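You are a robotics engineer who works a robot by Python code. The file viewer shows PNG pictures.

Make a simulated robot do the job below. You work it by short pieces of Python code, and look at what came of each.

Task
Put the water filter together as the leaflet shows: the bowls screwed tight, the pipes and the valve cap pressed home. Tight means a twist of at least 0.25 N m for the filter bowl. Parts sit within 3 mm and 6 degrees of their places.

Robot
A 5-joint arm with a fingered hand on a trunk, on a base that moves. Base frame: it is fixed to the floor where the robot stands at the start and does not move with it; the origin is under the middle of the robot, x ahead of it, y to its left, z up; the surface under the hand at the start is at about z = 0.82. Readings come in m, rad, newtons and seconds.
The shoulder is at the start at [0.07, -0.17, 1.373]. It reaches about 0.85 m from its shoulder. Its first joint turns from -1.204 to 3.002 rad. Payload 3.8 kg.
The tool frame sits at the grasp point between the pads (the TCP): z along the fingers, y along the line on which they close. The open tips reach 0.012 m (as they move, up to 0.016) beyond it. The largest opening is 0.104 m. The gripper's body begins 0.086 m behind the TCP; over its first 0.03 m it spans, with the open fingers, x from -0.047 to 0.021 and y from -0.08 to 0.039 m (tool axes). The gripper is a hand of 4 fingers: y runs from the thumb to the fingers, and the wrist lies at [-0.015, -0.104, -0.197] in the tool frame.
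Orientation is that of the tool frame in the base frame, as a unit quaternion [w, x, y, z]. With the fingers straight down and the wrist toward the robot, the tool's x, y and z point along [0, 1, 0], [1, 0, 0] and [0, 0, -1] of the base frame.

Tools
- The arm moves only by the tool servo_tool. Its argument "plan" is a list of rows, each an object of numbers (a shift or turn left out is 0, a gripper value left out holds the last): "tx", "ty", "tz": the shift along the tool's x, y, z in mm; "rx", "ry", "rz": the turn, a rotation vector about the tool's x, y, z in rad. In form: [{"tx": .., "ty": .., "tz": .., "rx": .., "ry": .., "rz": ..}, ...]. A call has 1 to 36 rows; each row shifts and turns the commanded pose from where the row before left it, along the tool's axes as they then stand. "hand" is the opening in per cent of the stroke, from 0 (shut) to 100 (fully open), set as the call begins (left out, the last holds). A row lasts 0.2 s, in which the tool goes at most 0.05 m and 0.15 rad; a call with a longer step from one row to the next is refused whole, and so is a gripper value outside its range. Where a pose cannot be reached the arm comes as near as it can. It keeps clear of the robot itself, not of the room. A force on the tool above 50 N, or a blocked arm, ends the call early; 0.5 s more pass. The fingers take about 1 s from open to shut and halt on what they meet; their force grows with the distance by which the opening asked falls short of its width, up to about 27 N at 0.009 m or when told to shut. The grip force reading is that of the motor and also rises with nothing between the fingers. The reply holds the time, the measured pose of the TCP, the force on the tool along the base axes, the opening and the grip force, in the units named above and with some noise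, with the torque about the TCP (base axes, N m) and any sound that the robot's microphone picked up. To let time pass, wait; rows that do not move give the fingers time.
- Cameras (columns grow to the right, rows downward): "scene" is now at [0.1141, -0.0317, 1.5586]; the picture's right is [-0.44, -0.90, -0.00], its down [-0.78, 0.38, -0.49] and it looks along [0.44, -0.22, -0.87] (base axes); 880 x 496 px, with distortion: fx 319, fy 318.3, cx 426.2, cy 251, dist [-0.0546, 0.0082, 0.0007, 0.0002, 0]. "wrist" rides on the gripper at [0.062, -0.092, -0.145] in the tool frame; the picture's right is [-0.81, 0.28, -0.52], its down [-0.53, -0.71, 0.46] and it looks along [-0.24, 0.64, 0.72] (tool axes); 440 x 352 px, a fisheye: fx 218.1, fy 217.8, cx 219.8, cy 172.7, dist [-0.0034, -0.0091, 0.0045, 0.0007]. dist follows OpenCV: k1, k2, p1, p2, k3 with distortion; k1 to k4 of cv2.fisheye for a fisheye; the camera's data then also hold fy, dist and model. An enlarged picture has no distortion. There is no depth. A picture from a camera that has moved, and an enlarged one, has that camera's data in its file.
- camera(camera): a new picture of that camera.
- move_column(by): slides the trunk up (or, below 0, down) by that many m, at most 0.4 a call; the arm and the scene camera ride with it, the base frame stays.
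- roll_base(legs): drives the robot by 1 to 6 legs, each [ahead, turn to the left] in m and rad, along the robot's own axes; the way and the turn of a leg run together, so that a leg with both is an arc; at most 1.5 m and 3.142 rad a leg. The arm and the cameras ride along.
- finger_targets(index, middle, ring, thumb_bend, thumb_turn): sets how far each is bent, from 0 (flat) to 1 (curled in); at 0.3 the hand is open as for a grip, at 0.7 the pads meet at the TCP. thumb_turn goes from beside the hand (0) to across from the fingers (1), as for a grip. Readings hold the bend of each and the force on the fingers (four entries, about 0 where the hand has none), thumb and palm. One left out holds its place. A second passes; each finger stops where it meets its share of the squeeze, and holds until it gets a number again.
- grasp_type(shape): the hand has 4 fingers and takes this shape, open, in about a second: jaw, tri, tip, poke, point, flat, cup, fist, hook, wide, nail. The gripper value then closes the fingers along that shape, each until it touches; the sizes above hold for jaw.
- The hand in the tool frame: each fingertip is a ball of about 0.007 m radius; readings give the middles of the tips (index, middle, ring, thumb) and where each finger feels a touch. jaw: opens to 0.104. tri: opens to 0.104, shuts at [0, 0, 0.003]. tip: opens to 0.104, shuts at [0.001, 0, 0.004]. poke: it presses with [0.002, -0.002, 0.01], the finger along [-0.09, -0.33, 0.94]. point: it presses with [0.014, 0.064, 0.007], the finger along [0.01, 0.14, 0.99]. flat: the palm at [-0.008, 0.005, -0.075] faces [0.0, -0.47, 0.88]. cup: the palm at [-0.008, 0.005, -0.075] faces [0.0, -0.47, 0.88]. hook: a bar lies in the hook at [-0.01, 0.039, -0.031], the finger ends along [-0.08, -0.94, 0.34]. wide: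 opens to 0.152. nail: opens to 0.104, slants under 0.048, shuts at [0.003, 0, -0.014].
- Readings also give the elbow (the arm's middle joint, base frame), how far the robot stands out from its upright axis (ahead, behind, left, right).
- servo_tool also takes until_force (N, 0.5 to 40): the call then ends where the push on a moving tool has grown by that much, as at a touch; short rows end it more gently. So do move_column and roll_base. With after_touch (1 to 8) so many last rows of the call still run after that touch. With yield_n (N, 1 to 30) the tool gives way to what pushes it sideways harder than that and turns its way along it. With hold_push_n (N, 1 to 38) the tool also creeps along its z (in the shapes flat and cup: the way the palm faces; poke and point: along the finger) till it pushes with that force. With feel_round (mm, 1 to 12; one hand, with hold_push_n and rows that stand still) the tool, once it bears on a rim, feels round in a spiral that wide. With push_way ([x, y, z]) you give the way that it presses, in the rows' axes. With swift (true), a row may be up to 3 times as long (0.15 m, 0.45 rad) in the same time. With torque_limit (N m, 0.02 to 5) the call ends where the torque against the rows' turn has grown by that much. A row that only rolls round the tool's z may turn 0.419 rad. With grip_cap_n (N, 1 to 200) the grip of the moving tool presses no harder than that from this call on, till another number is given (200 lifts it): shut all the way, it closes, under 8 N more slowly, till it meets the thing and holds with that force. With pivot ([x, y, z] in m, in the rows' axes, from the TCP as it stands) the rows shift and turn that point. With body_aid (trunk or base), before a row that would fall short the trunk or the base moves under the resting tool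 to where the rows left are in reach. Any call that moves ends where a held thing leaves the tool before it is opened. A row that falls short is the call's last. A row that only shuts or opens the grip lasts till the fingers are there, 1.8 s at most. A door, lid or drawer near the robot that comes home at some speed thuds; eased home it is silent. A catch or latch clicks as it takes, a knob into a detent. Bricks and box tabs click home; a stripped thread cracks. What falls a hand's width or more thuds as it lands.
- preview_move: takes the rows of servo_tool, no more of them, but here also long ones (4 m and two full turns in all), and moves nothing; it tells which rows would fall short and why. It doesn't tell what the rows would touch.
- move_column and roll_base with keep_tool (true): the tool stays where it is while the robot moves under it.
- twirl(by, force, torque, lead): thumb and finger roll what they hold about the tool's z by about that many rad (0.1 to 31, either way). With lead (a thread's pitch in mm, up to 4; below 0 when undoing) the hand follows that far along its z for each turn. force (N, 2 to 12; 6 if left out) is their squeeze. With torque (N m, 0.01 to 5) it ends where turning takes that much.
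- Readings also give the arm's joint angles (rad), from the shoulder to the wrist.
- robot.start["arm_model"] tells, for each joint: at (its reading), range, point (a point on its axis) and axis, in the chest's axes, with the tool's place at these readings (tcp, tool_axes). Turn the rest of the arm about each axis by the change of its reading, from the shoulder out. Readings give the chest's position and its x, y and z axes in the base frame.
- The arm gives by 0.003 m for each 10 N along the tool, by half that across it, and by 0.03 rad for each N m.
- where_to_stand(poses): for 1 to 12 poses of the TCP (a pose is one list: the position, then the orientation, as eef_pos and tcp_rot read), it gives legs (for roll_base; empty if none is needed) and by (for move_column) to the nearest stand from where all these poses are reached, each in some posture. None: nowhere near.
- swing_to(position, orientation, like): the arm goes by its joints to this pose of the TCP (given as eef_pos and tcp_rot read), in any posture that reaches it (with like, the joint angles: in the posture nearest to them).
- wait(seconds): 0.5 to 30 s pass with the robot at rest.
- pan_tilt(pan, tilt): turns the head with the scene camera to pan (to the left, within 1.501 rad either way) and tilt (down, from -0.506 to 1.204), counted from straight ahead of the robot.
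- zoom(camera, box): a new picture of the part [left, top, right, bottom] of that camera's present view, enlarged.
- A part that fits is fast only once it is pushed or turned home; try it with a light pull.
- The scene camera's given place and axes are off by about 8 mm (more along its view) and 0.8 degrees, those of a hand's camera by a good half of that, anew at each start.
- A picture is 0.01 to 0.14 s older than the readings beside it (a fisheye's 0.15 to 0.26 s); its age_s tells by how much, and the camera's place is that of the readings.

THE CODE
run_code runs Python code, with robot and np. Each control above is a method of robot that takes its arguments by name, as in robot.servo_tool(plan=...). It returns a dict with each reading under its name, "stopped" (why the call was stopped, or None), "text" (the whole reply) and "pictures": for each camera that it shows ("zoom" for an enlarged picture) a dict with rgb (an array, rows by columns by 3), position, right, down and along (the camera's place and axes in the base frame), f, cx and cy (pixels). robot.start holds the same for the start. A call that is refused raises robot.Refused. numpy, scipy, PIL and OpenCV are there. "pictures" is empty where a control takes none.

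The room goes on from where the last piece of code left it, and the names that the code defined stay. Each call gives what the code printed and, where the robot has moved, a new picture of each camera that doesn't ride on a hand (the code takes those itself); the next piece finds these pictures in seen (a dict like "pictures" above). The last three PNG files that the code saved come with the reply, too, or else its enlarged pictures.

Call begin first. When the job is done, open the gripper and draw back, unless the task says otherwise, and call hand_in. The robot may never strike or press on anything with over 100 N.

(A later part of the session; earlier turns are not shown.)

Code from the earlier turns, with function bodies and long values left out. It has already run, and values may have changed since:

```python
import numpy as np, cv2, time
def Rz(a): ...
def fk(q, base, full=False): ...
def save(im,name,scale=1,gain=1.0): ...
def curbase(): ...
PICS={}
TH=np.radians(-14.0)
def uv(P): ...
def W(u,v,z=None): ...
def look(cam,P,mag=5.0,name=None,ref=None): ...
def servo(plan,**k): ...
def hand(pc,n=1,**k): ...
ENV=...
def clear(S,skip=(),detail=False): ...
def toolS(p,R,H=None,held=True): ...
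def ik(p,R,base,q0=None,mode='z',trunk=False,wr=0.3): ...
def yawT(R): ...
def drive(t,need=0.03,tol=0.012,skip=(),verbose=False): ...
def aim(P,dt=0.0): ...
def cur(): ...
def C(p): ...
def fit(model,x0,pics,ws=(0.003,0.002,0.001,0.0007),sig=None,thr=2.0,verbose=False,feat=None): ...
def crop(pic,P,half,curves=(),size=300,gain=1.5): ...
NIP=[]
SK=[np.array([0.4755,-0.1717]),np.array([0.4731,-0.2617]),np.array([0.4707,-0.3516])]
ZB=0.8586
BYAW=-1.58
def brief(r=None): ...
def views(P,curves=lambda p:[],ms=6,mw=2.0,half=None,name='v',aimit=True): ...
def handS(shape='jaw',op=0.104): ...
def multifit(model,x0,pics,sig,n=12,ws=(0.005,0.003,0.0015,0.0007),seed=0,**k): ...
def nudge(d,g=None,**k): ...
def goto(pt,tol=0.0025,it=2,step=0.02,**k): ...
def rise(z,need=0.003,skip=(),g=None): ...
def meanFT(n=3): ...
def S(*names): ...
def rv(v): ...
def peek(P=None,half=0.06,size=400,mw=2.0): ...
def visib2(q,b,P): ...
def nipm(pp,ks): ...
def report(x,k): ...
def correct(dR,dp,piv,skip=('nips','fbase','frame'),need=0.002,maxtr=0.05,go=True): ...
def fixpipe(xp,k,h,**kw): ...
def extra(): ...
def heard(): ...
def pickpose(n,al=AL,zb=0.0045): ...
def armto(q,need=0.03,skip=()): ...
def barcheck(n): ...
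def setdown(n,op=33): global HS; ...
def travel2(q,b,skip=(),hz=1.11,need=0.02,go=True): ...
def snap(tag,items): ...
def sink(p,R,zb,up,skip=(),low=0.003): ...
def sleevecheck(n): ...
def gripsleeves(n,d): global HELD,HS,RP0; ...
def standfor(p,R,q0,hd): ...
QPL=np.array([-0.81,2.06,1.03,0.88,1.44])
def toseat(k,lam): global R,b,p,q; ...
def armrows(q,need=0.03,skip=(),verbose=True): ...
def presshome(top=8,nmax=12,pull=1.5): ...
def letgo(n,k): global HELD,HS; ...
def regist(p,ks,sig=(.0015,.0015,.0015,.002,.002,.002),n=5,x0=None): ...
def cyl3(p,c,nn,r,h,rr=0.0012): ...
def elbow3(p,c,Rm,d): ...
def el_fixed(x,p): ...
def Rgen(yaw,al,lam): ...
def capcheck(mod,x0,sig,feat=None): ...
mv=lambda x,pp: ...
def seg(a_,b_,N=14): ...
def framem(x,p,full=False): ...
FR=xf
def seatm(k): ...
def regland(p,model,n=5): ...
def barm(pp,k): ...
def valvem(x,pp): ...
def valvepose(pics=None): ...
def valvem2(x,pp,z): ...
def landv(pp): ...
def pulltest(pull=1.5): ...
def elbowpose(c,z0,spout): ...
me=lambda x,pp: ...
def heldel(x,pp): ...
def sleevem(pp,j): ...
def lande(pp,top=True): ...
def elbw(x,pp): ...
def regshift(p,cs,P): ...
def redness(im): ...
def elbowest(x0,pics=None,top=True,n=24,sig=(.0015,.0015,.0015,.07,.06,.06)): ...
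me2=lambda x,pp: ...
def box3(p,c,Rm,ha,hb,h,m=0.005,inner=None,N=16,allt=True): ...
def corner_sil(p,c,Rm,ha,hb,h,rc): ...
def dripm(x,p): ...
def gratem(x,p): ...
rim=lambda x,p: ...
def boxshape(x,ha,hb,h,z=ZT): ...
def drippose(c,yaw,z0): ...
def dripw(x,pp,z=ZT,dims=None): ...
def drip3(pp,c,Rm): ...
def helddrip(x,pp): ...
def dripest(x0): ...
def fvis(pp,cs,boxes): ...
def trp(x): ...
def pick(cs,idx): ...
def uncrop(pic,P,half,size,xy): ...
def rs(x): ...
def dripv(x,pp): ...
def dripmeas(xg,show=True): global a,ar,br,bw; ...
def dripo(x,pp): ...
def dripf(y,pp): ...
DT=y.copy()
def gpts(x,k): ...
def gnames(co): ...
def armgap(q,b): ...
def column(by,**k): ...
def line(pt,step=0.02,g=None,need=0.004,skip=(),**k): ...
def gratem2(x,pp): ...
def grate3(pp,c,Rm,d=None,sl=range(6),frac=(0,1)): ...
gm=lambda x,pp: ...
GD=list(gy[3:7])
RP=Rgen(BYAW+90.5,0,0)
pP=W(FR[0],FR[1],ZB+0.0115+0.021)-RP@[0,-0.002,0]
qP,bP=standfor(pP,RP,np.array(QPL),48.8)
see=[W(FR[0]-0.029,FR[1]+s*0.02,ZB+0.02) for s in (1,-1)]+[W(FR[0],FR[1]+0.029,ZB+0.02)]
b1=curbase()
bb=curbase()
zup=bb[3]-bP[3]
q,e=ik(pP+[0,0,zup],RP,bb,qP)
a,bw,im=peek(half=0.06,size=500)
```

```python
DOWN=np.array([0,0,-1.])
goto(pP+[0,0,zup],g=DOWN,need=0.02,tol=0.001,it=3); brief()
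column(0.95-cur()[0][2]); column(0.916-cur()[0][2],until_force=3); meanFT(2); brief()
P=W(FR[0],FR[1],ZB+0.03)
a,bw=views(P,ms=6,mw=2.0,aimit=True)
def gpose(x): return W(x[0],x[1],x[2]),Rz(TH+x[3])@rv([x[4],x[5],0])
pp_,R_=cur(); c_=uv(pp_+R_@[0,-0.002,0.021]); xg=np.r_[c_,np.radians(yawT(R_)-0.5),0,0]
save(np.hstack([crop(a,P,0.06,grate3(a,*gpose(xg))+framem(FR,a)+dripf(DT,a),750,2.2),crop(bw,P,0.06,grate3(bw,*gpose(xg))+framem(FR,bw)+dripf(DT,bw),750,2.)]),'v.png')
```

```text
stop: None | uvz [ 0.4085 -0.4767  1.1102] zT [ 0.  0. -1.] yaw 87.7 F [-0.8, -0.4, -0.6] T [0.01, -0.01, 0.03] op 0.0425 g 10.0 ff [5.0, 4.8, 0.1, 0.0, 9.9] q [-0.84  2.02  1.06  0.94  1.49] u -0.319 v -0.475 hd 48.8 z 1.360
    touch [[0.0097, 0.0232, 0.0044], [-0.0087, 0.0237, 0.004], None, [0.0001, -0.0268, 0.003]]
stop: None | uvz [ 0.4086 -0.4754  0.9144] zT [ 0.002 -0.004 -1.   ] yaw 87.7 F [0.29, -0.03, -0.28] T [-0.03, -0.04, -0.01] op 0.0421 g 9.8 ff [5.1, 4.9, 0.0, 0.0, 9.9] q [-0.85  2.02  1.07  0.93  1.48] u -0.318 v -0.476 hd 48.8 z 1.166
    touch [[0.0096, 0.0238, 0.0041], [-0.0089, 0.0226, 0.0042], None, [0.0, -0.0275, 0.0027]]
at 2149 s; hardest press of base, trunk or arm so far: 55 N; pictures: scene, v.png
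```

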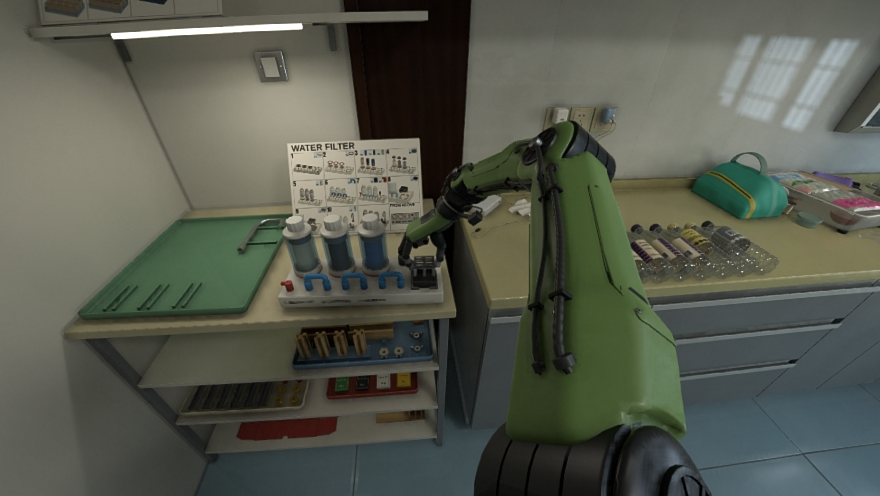

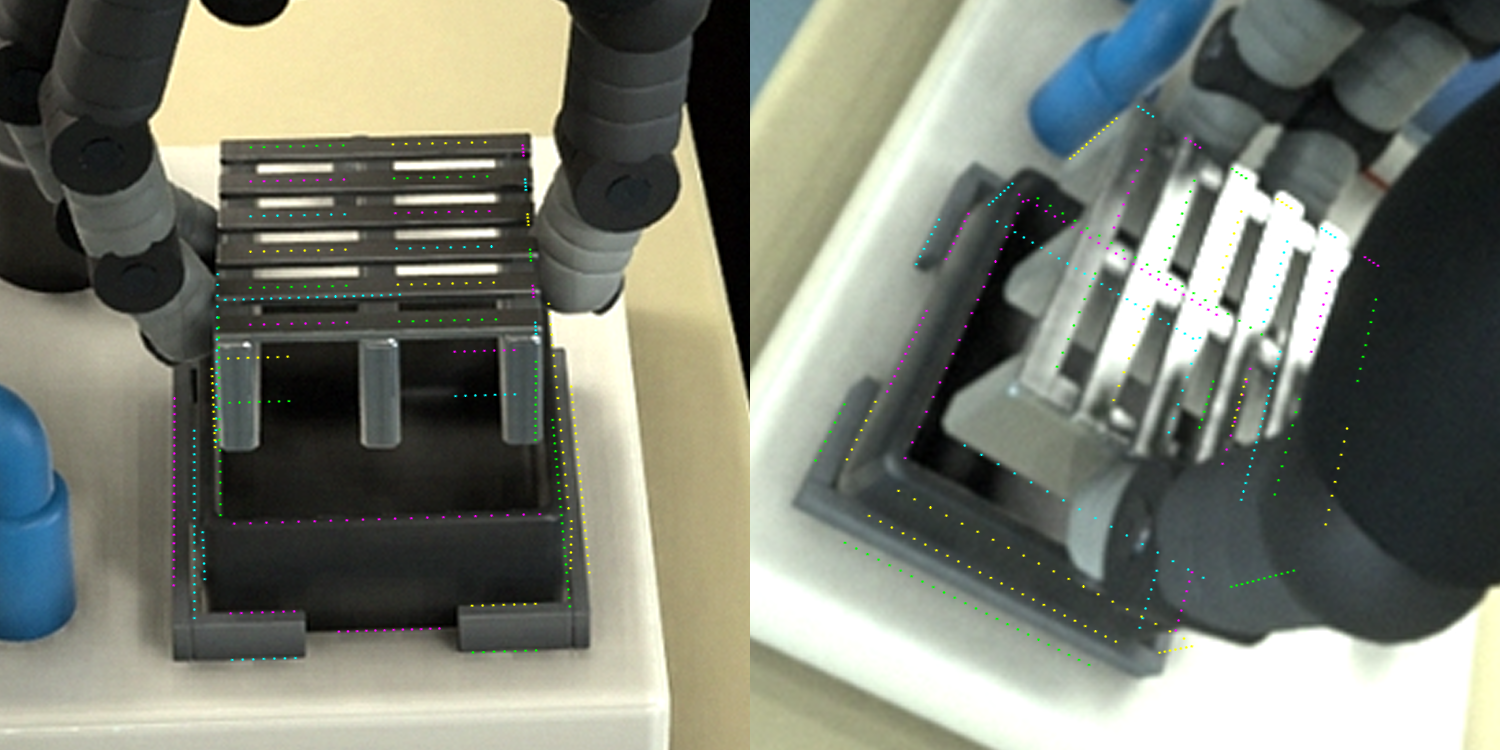

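```python
def grate4(pp,c,Rm):
    """grate x along the slats; its +y faces the robot when placed (yaw about 90)"""
    ha,hb,h,sw=GD; L=lambda a_,b_,z:c+Rm@[a_,b_,z]; o=[]; rw=0.0062; pitch=(2*hb-sw)/5
    if pp['cam']=='scene':
        for xc in (-ha+rw/2,0,ha-rw/2):
            o+=[seg(L(xc-rw/2,hb-0.0004,0.002),L(xc-rw/2,hb-0.0004,h-0.005),10),seg(L(xc+rw/2,hb-0.0004,0.002),L(xc+rw/2,hb-0.0004,h-0.005),10),seg(L(xc-0.002,hb-0.0002,0.0002),L(xc+0.002,hb-0.0002,0.0002),6)]
        o+=[seg(L(-ha+0.002,-hb,h),L(-0.005,-hb,h),12),seg(L(0.005,-hb,h),L(ha-0.002,-hb,h),12)]
        for i in range(1,5):
            yc=-hb+sw/2+i*pitch
            o+=[seg(L(-ha+0.008,yc-sw/2,h),L(-0.005,yc-sw/2,h),8),seg(L(0.005,yc-sw/2,h),L(ha-0.008,yc-sw/2,h),8)]
        o+=[seg(L(-ha,-hb+0.001,h-0.0003),L(-ha,-hb+0.012,h-0.0003),8),seg(L(ha,-hb+0.001,h-0.0003),L(ha,-hb+0.012,h-0.0003),8)]
    else:
        o+=[seg(L(-ha,hb-0.002,0),L(-ha,hb-0.018,0),14),seg(L(-ha+rw,hb,0.002),L(-ha+rw,hb,0.008),6),seg(L(-ha+0.001,hb,0),L(-ha+rw-0.001,hb,0),5),
            seg(L(-rw/2,hb-0.002,0),L(-rw/2,hb-0.006,0),5),seg(L(-rw/2+0.001,hb,0),L(rw/2-0.001,hb,0),5)]
        for i in range(1,4):
            yc=hb-sw/2-i*pitch
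            o+=[seg(L(-ha+0.008,yc-sw/2,h),L(-0.005,yc-sw/2,h),8),seg(L(0.005,yc-sw/2,h),L(ha-0.008,yc-sw/2,h),8)]
    return o
def traym(y,pp):
    c=W(y[0],y[1],ZB); Rm=Rz(TH+y[2]); ha,hb,h,t=y[3:7]; L=lambda a_,b_,z:c+Rm@[a_,b_,z]; r=0.0004
    return [seg(L(-ha+r,0.008,r),L(-ha+r,-0.008,r),12),seg(L(-ha+t-r,hb-.005,h-r),L(-ha+t-r,-hb+.005,h-r),20),seg(L(-ha+0.004,hb-t,h-r),L(-0.005,hb-t,h-r),12),seg(L(-ha+0.004,-hb+t,h-r),L(-0.005,-hb+t,h-r),12),
            seg(L(-ha+0.002,hb,0.009),L(-ha+0.002,hb,h-0.003),8),seg(L(-ha+0.002,-hb,0.009),L(-ha+0.002,-hb,h-0.003),8)]
ar=regshift(a,pick(framem(FR,a),[0,1,4,5,6,7,10,11]),W(FR[0],FR[1],ZB))
fw=framem(FR,bw); print([(i,uv(c_.mean(0)).round(3)) for i,c_ in enumerate(fw)])
br=regshift(bw,pick(fw,[4,5,6,7,10,11]),W(FR[0],FR[1],ZB))
ty=multifit(traym,np.r_[FR[0]+0.0005,FR[1]-0.0005,-0.035,0.0287,0.0287,0.023,0.003],[ar],[.0007,.0007,.02,.0003,.0003,.0005,.0003],n=10,ws=(0.0015,0.001,0.0005)); print('tray',((ty[:2]-FR[:2])*1e3).round(1),np.degrees(ty[2]).round(1),ty[3:].round(4),fit.info)
xg2=multifit(lambda x,pp:grate4(pp,*gpose(x)),xg+np.r_[0,-0.0005,0.001,0,0,0],[ar,br],[.001,.001,.001,.02,.02,.02],n=12,ws=(0.002,0.001,0.0006)); print('grate',((xg2[:3]-[FR[0],FR[1],ZB])*1e3).round(1),np.degrees(xg2[3:]).round(1),fit.info)
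save(np.hstack([crop(ar,P,0.05,grate4(ar,*gpose(xg2))+traym(ty,ar),750,3),crop(br,P,0.05,grate4(br,*gpose(xg2))+pick(fw,[4,5,6,7,10,11])+traym(ty,br),750,2.)]),'v.png')
```

```text
shift scene [0.3 0. ] inl 0.71 med 0.16mm
[(0, array([ 0.41 , -0.445,  0.866])), (1, array([ 0.41 , -0.448,  0.859])), (2, array([ 0.442, -0.46 ,  0.866])), (3, array([ 0.439, -0.46 ,  0.859])), (4, array([ 0.379, -0.458,  0.866])), (5, array([ 0.376, -0.458,  0.859])), (6, array([ 0.408, -0.508,  0.866])), (7, array([ 0.407, -0.511,  0.859])), (8, array([ 0.441, -0.498,  0.866])), (9, array([ 0.438, -0.498,  0.859])), (10, array([ 0.378, -0.496,  0.866])), (11, array([ 0.375, -0.496,  0.859]))]
  shift wrist [0.8 0.7] inl 0.80 med 0.09mm
tray [ 0.6 -0.5] -2.0 [0.0286 0.0283 0.0226 0.0031] inl 0.90 med 0.09mm
grate [-0.  -1.1 36.3] [86.5  0.2  0.5] inl 0.85 med 0.10mm
at 2149 s; hardest press of base, trunk or arm so far: 55 N; pictures: v.png
```

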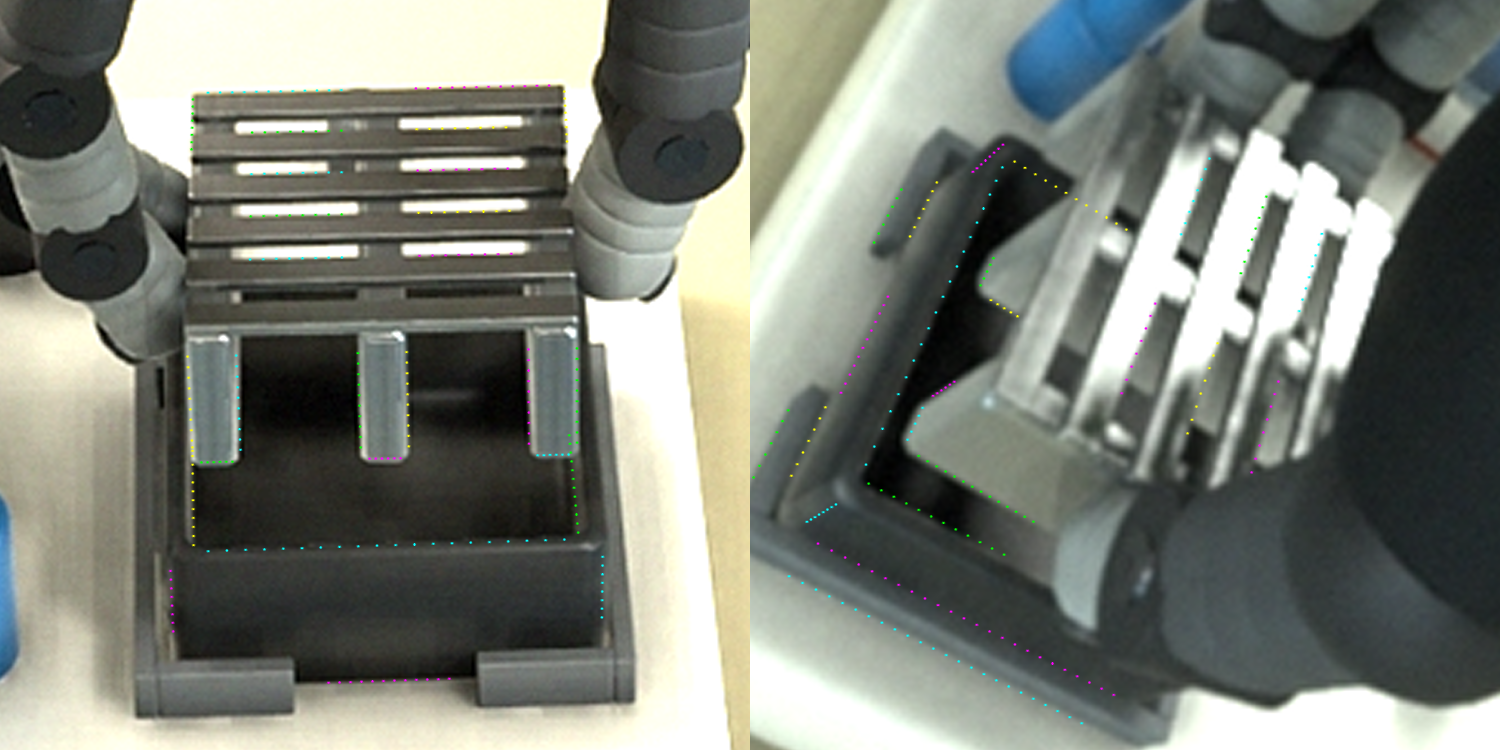

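```python
cg=gpose(xg2)[0]
correct(Rz(np.radians(1.5)),W(0.0006,0.0006,0),cg,skip=('drip','frame','nips','fbase','pipe2'),go=False)
```

```text
correct: dq [ 0.003  0.01  -0.019  0.036 -0.011] trunk -0.0077 turn 0.0000 res [-0. -0.  0. -0. -0. -0.] [('bowl2', 0.0401)] [('bowl2', 0.1718), ('cap1', 0.188)]
at 2149 s; hardest press of base, trunk or arm so far: 55 N; pictures: none, as the robot has not moved
```

```python
correct(Rz(np.radians(1.5)),W(0.0006,0.0006,0),cg,skip=('drip','frame','nips','fbase','pipe2'),go=True); brief()
column(-0.008,until_force=2.5); brief()
def gmeas(xg):
    global a,bw,ar,br
    a,bw=views(P,ms=6,mw=2.0,aimit=False)
    ar=regshift(a,pick(framem(FR,a),[0,1,4,5,6,7,10,11]),W(FR[0],FR[1],ZB)); fw=framem(FR,bw)
    br=regshift(bw,pick(fw,[4,5,6,7,10,11]),W(FR[0],FR[1],ZB))
    x=multifit(lambda x,pp:grate4(pp,*gpose(x)),xg,[ar,br],[.001,.001,.001,.02,.02,.02],n=12,ws=(0.002,0.001,0.0006)); print('grate-tray',((x[:3]-[ty[0],ty[1],ZB])*1e3).round(1),np.degrees(x[3:]).round(1),fit.info)
    save(np.hstack([crop(ar,P,0.05,grate4(ar,*gpose(x))+traym(ty,ar),750,3),crop(br,P,0.05,grate4(br,*gpose(x))+pick(fw,[4,5,6,7,10,11])+traym(ty,br),750,2.)]),'v.png'); return x
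xg3=gmeas(xg2+np.r_[0.0006,0.0006,-0.008,0.026,0,0])
```

```text
correct: dq [ 0.003  0.01  -0.019  0.036 -0.011] trunk -0.0077 turn 0.0000 res [-0. -0.  0. -0. -0. -0.] [('bowl2', 0.0401)] [('bowl2', 0.1718), ('cap1', 0.188)]
stop: None | uvz [ 0.4111 -0.4751  0.9141] zT [ 0.004 -0.002 -1.   ] yaw 88.9 F [0.6, -0.1, 0.0] T [-0.02, 0.0, 0.04] op 0.0421 g 10.6 ff [5.1, 4.7, 0.0, 0.1, 9.9] q [-0.84  2.03  1.04  0.97  1.48] u -0.319 v -0.477 hd 48.8 z 1.160
    touch [[0.0088, 0.0234, 0.0045], [-0.0088, 0.0235, 0.0037], None, [-0.0006, -0.0266, 0.0024]]
stop: None | uvz [ 0.4094 -0.4766  0.9069] zT [ 0.  0. -1.] yaw 88.9 F [0.3, 0.9, 0.5] T [-0.01, -0.01, 0.03] op 0.0421 g 10.1 ff [5.1, 4.7, 0.0, 0.0, 9.9] q [-0.84  2.03  1.04  0.98  1.48] u -0.318 v -0.475 hd 48.8 z 1.149
    touch [[0.0092, 0.0232, 0.0033], [-0.0077, 0.023, 0.0039], None, [-0.0001, -0.0275, 0.0032]]
  shift scene [0.4 0.2] inl 0.74 med 0.14mm
  shift wrist [-0.3  1.6] inl 0.87 med 0.16mm
grate-tray [ 0.1 -0.9 27.8] [87.8  0.7  0.5] inl 0.90 med 0.08mm
at 2153 s; hardest press of base, trunk or arm so far: 55 N; pictures: scene, v.png
```

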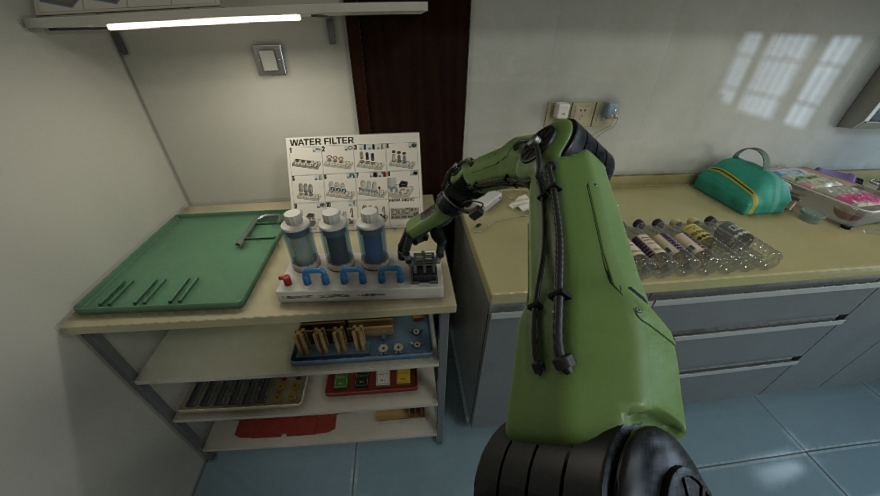

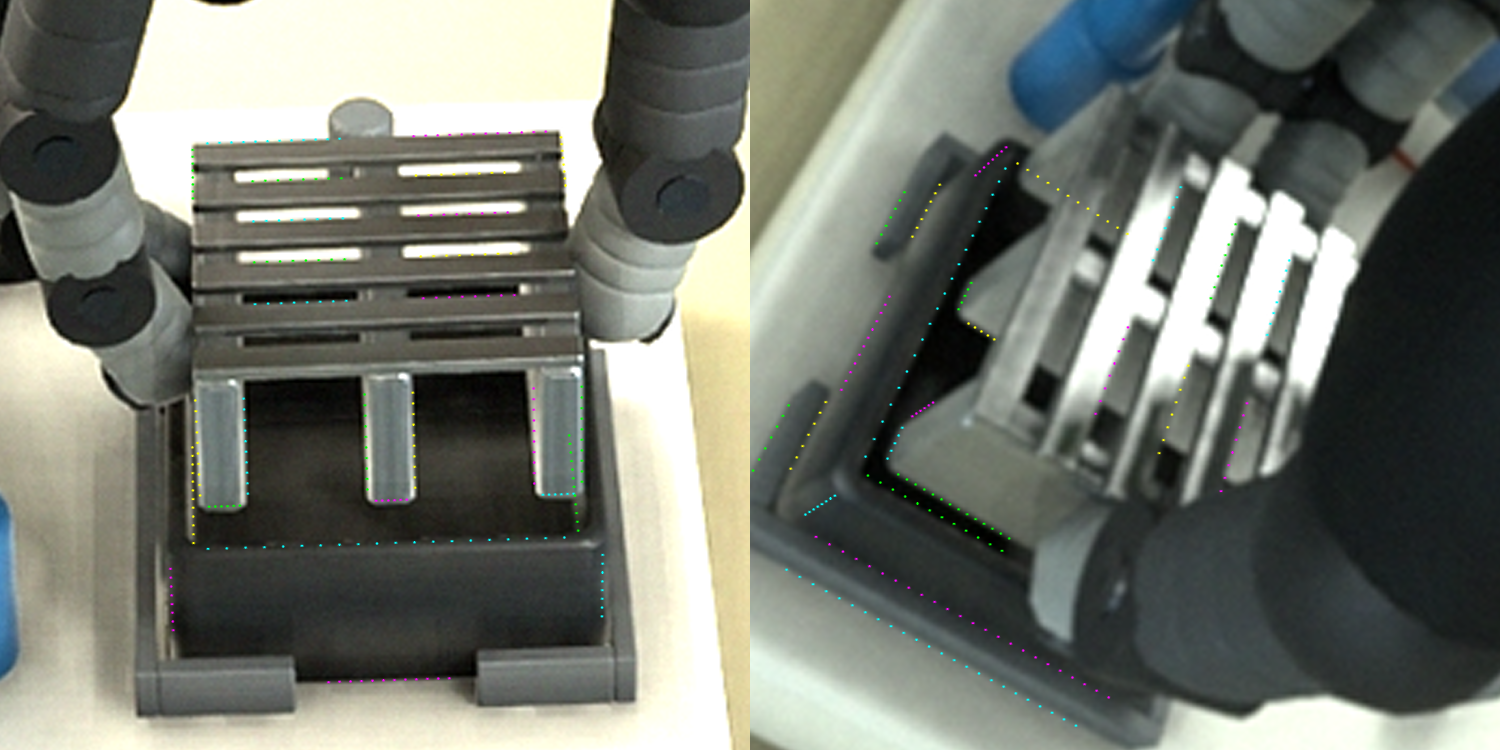

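```python
nudge([0,0.0009,0]); xg3=gmeas(xg3+np.r_[0,0.0009,0,0,0,0])
if abs(xg3[1]-ty[1])<0.0006 and abs(xg3[0]-ty[0])<0.0008:
    for i in range(5):
        r=column(-0.002,until_force=2); F,T=meanFT(2); print(uv(cur()[0]).round(4),r['stopped'],uv(F).round(2),T.round(3))
        if F[2]>0.5: break
    xg3=gmeas(xg3+np.r_[0,0,-0.002*(i+1),0,0,0]); brief()
```

```text
shift scene [0.1 0. ] inl 0.78 med 0.13mm
  shift wrist [0.1 1.7] inl 0.92 med 0.18mm
grate-tray [ 0.  -0.5 28.4] [87.8  0.6  0.5] inl 0.82 med 0.10mm
[ 0.4087 -0.4766  0.9044] None [-0.08  0.16 -0.36] [-0.01  -0.005  0.005]
[ 0.4095 -0.4752  0.903 ] None [-0.15 -0.02 -0.36] [-0.015  0.005  0.025]
[ 0.4095 -0.4773  0.9017] None [ 0.18 -0.07 -0.24] [ 0.    0.01 -0.01]
[ 0.4104 -0.4755  0.8991] None [-0.15  0.   -0.24] [ 0.015  0.015 -0.03 ]
[ 0.409  -0.4757  0.897 ] None [-0.04  0.16 -0.2 ] [-0.01  -0.005 -0.04 ]
  shift scene [0.4 0.1] inl 0.77 med 0.15mm
  shift wrist [-0.3  2.9] inl 0.64 med 0.16mm
grate-tray [-0.2 -0.4 19.5] [88.1  0.4  0.4] inl 0.85 med 0.08mm
stop: None | uvz [ 0.409  -0.4757  0.897 ] zT [ 0.002 -0.002 -1.   ] yaw 88.9 F [-0.12, 0.18, -0.42] T [-0.01, 0.0, -0.05] op 0.0419 g 10.0 ff [4.6, 5.1, 0.0, 0.1, 9.8] q [-0.84  2.03  1.04  0.97  1.48] u -0.318 v -0.477 hd 48.8 z 1.141
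    touch [[0.0088, 0.0234, 0.0039], [-0.0089, 0.023, 0.0038], None, [0.0002, -0.027, 0.003]]
at 2162 s; hardest press of base, trunk or arm so far: 55 N; pictures: scene, v.png
```

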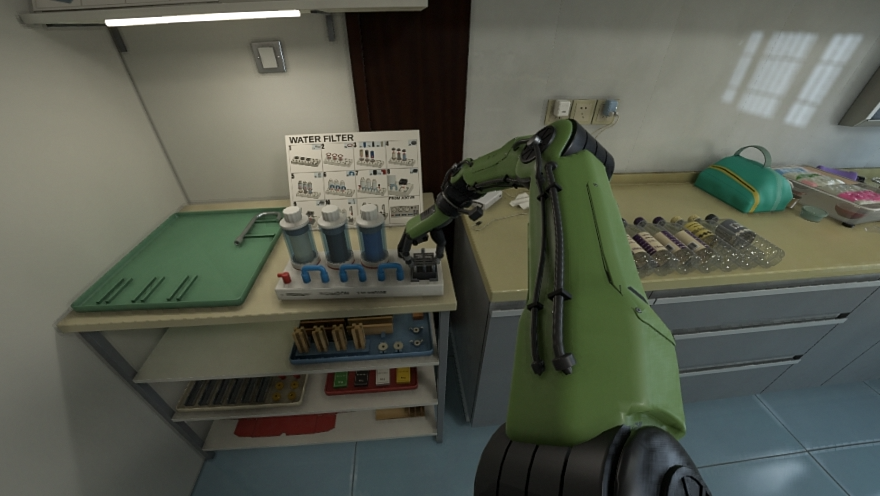

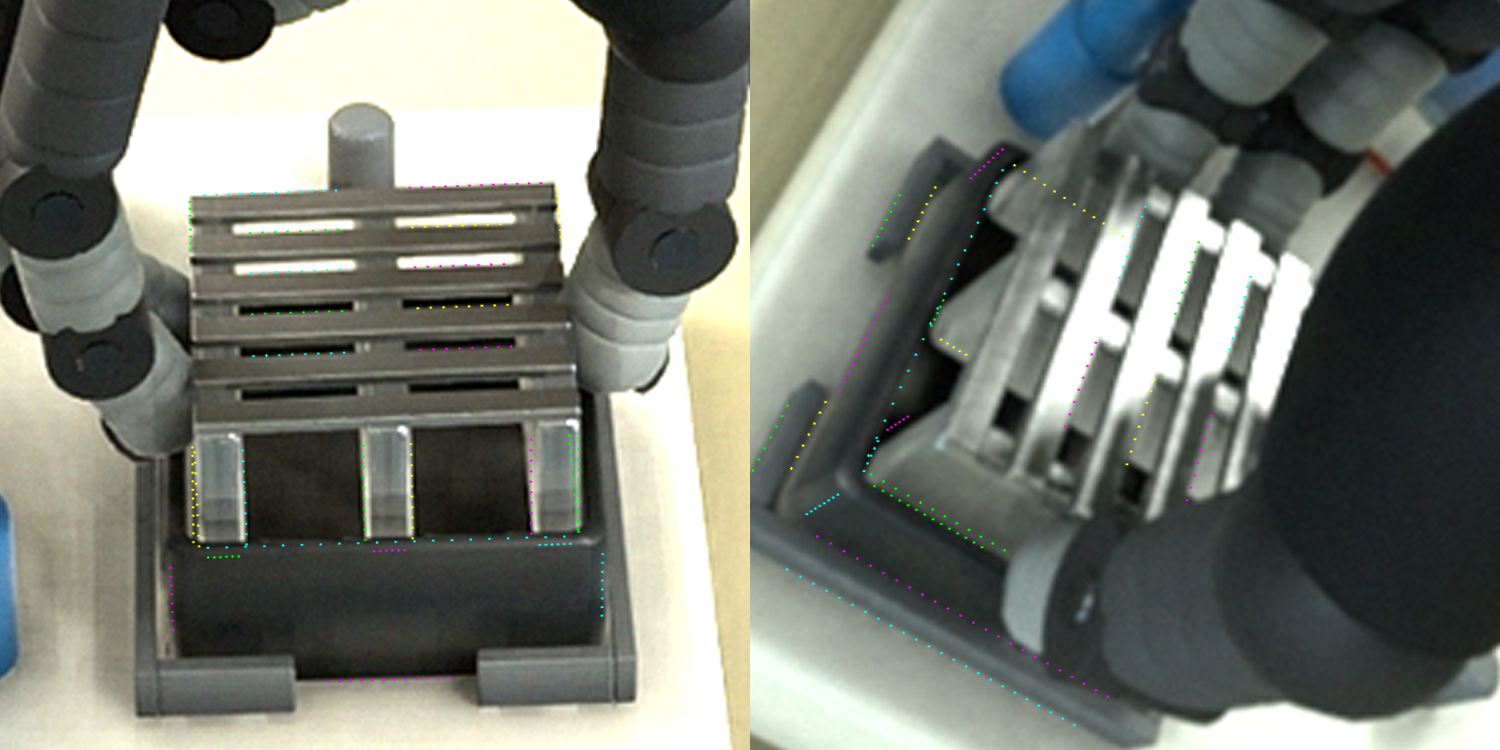

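```python
for i in range(7):
    r=column(-0.0015,until_force=2); F,T=meanFT(2); print(uv(cur()[0]).round(4),r['stopped'],uv(F).round(2),T.round(3))
    if F[2]>0.5: break
brief(); a,bw=views(P,ms=6,mw=2.0,aimit=False)
save(np.hstack([crop(a,P,0.06,(),750,2.5),crop(bw,P,0.06,(),750,2.)]),'v.png')
```

```text
[ 0.4093 -0.4768  0.8953] None [-0.53  0.15 -0.5 ] [-0.01   0.    -0.015]
[ 0.4096 -0.4773  0.8944] the force on the tool changed by as much as was asked; the commanded pose is now the measured one [-0.11  0.26  0.74] [ 0.025 -0.035  0.005]
stop: None | uvz [ 0.4096 -0.4773  0.8944] zT [ 0.002  0.    -1.   ] yaw 88.9 F [-0.15, 0.18, 0.49] T [0.02, -0.05, 0.02] op 0.042 g 9.9 ff [4.7, 5.6, 0.1, 0.1, 9.7] q [-0.84  2.03  1.04  0.97  1.48] u -0.319 v -0.476 hd 48.8 z 1.137
    touch [[0.0091, 0.024, 0.0042], [-0.0092, 0.0231, 0.0051], None, [0.0008, -0.0272, 0.0038]]
at 2166 s; hardest press of base, trunk or arm so far: 55 N; pictures: scene, v.png
```

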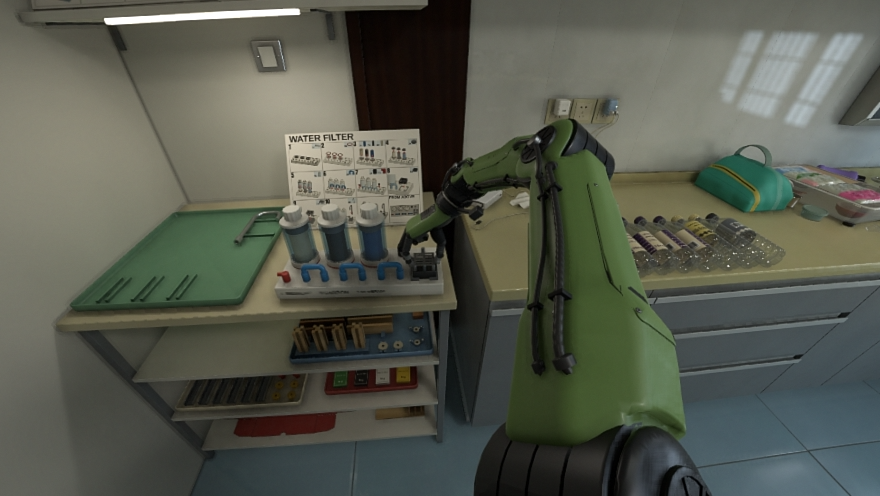

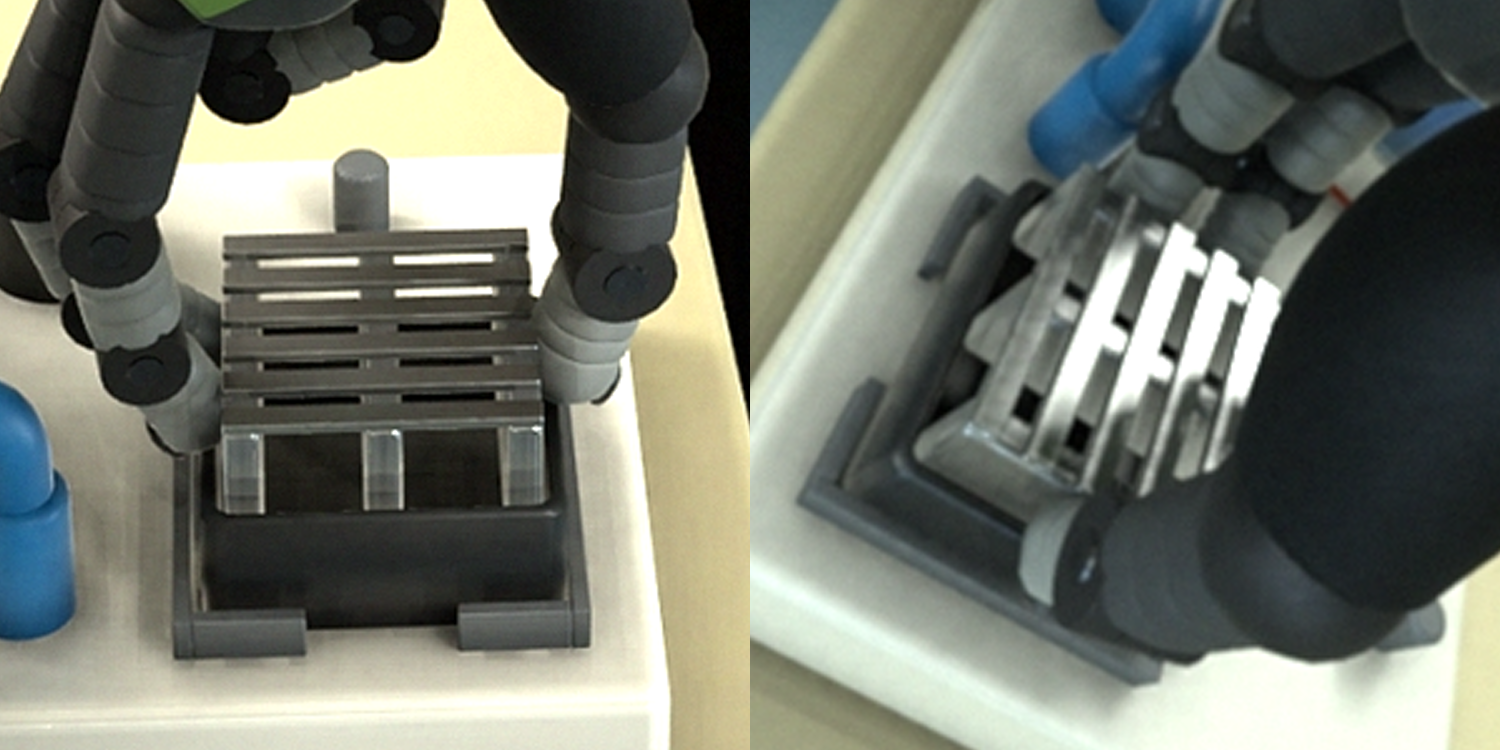

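```python
servo([{}]*3,hand=0,grip_cap_n=1); brief()
hand(52,4); brief(); print(heard())
a,bw=views(P,ms=6,mw=2.0,aimit=False)
save(np.hstack([crop(a,P,0.06,(),750,2.5),crop(bw,P,0.06,(),750,2.)]),'v.png')
```

```text
stop: None | uvz [ 0.4097 -0.4775  0.8945] zT [ 0.002  0.    -1.   ] yaw 88.9 F [-0.04, 0.02, 0.7] T [0.03, -0.02, 0.02] op 0.0453 g 1.6 ff [0.9, 2.8, 0.0, 0.0, 2.5] q [-0.84  2.03  1.04  0.97  1.48] u -0.319 v -0.476 hd 48.8 z 1.137
    touch [[0.0092, 0.023, 0.0039], [-0.0103, 0.0242, 0.0066], None, [-0.0002, -0.0281, 0.0029]]
stop: None | uvz [ 0.4097 -0.4775  0.8941] zT [ 0.002  0.    -1.   ] yaw 88.9 F [-0.05, -0.03, 0.14] T [-0.02, 0.02, -0.01] op 0.054 g 0.0 ff [0.0, 0.0, 0.0, 0.1, 0.0] q [-0.84  2.03  1.04  0.97  1.48] u -0.319 v -0.476 hd 48.8 z 1.137
[]
at 2168 s; hardest press of base, trunk or arm so far: 55 N; pictures: scene, v.png
```

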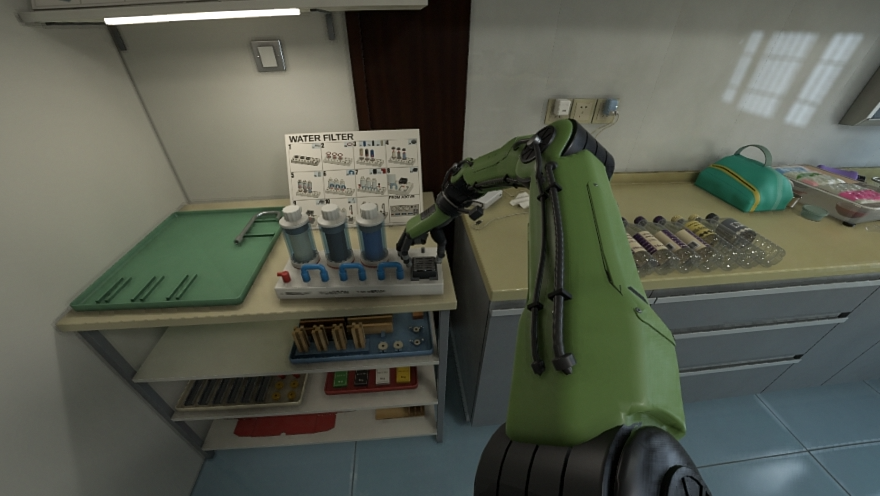

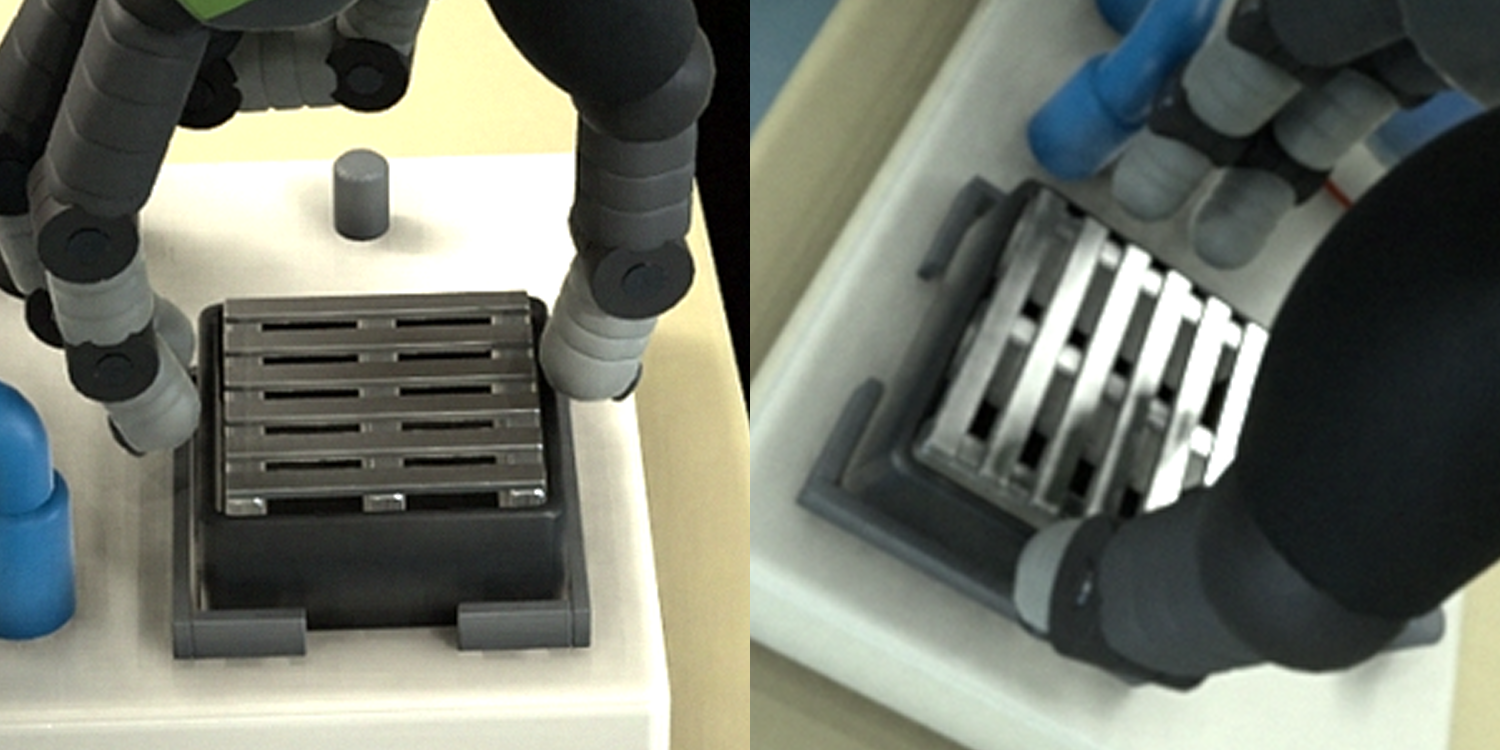

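```python
column(0.015,until_force=3); column(0.06,until_force=4); HELD=np.zeros((0,4)); HS=handS('tri',0.054); brief()
ENV['drip']=boxshape(np.r_[FR[0],FR[1],np.radians(BYAW)],0.029,0.029,0.027,ZB)
a,bw=views(P,ms=6,mw=2.0,aimit=True)
ar=regshift(a,pick(framem(FR,a),[0,1,4,5,6,7,10,11]),W(FR[0],FR[1],ZB)); br=regshift(bw,pick(framem(FR,bw),[4,5,6,7,10,11]),W(FR[0],FR[1],ZB))
def gtop(x,pp):
    o=grate4(pp,*gpose(x)); return o[9:] if pp['cam']=='scene' else o[5:]
xs=multifit(gtop,np.r_[ty[0],ty[1],ZB+0.003,np.radians(88),0,0],[ar,br],[.0005,.0005,.001,.01,.02,.02],n=12,ws=(0.0015,0.001,0.0006)); print('grate-tray',((xs[:3]-[ty[0],ty[1],ZB])*1e3).round(1),np.degrees(xs[3:]).round(1),fit.info)
save(np.hstack([crop(ar,P,0.06,gtop(xs,ar)+nipm(ar,[8]),750,2.5),crop(br,P,0.06,gtop(xs,br)+nipm(br,[8]),750,2.)]),'v.png')
print(NIP[8]); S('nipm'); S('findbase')
```

```text
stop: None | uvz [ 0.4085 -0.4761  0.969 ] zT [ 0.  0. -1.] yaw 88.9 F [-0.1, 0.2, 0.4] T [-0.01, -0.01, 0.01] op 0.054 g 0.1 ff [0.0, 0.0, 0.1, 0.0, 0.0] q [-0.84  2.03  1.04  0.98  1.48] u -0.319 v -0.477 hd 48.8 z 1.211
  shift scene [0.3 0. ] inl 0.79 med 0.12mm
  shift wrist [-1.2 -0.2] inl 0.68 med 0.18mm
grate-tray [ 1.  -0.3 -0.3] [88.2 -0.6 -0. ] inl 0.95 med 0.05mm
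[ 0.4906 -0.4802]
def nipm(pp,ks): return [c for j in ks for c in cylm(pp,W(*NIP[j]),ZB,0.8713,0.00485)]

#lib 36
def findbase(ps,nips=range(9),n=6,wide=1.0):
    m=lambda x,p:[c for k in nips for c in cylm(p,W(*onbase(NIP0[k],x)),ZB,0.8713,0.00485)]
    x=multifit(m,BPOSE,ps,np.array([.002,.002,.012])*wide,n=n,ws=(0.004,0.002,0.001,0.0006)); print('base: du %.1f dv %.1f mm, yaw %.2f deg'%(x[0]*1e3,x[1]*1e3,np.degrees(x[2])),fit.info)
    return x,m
at 2175 s; hardest press of base, trunk or arm so far: 55 N; pictures: scene, v.png
```

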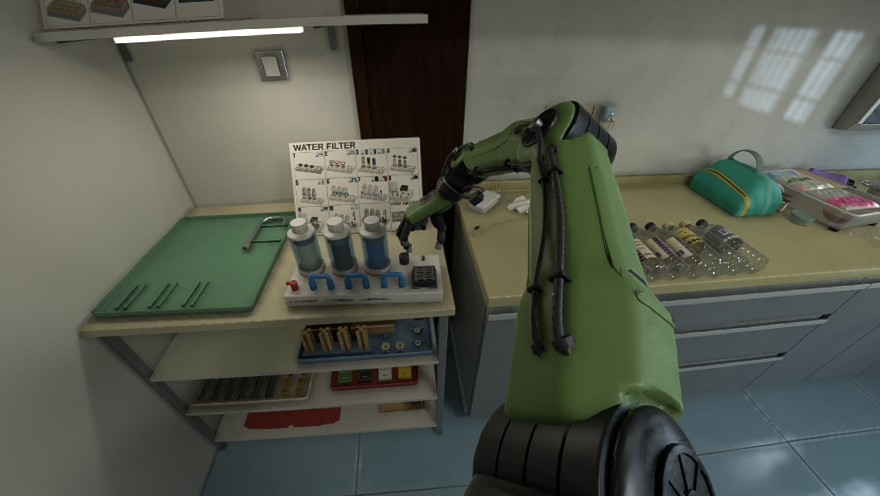

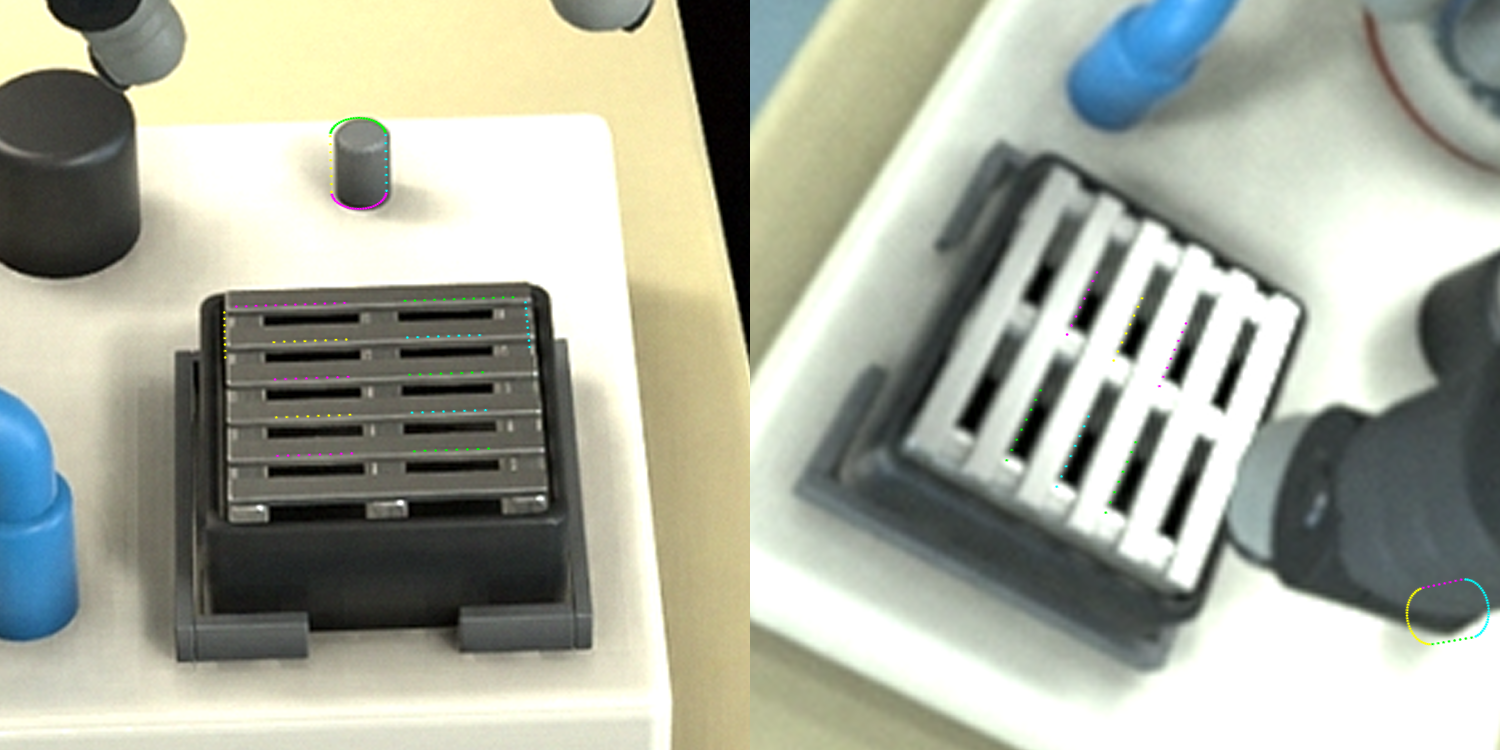

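```python
PS=W(0.71,0.035,0.837)
aim(PS); s5=C(look('scene',PS,6,'s5_spout'))
print([k_ for k_ in PICS if 'spout' in k_ or k_=='s1'])
sps=[C(PICS[k_]) for k_ in ('s2_spout','s3_spout','s4_spout','s1','s5_spout') if k_ in PICS]
for p_ in sps: print(uv(p_['position']).round(2),p_['f'])
save(np.vstack([np.hstack([crop(p_,PS,0.11,(),520,2.2) for p_ in sps[:3]]),np.hstack([crop(p_,PS,0.11,(),520,2.2) for p_ in (sps[3:]+sps[-1:])[:3]])]),'v.png')
print(SK,ENV['bowl3'],ENV['leaflet'],ENV['counter']); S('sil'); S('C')
```

```text
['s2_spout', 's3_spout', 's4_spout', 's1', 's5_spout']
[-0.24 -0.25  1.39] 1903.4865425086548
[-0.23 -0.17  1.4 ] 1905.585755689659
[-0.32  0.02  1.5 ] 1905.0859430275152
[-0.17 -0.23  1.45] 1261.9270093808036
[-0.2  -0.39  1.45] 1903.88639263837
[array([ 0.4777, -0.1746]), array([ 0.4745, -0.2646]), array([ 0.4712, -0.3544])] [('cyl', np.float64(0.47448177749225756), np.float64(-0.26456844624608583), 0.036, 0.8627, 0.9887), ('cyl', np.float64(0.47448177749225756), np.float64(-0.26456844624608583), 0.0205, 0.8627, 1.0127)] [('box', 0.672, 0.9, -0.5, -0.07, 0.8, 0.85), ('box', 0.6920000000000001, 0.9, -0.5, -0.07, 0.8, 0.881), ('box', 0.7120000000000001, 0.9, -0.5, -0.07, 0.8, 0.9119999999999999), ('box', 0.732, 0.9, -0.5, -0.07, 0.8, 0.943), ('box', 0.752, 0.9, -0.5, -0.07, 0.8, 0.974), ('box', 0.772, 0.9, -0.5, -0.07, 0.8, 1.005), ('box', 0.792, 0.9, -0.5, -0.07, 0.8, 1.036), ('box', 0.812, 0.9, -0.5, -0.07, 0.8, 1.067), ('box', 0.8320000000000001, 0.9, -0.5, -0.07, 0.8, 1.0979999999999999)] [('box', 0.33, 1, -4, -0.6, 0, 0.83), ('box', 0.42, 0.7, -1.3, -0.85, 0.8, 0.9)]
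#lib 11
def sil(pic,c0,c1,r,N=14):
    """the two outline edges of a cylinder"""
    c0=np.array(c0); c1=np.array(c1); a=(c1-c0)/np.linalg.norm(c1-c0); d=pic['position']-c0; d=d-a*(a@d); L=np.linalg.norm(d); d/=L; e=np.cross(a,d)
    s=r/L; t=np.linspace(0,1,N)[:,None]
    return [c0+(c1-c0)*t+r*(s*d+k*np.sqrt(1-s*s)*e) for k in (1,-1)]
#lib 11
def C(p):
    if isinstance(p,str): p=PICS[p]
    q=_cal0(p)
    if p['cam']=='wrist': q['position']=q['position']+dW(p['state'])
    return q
at 2177 s; hardest press of base, trunk or arm so far: 55 N; pictures: scene, v.png
```

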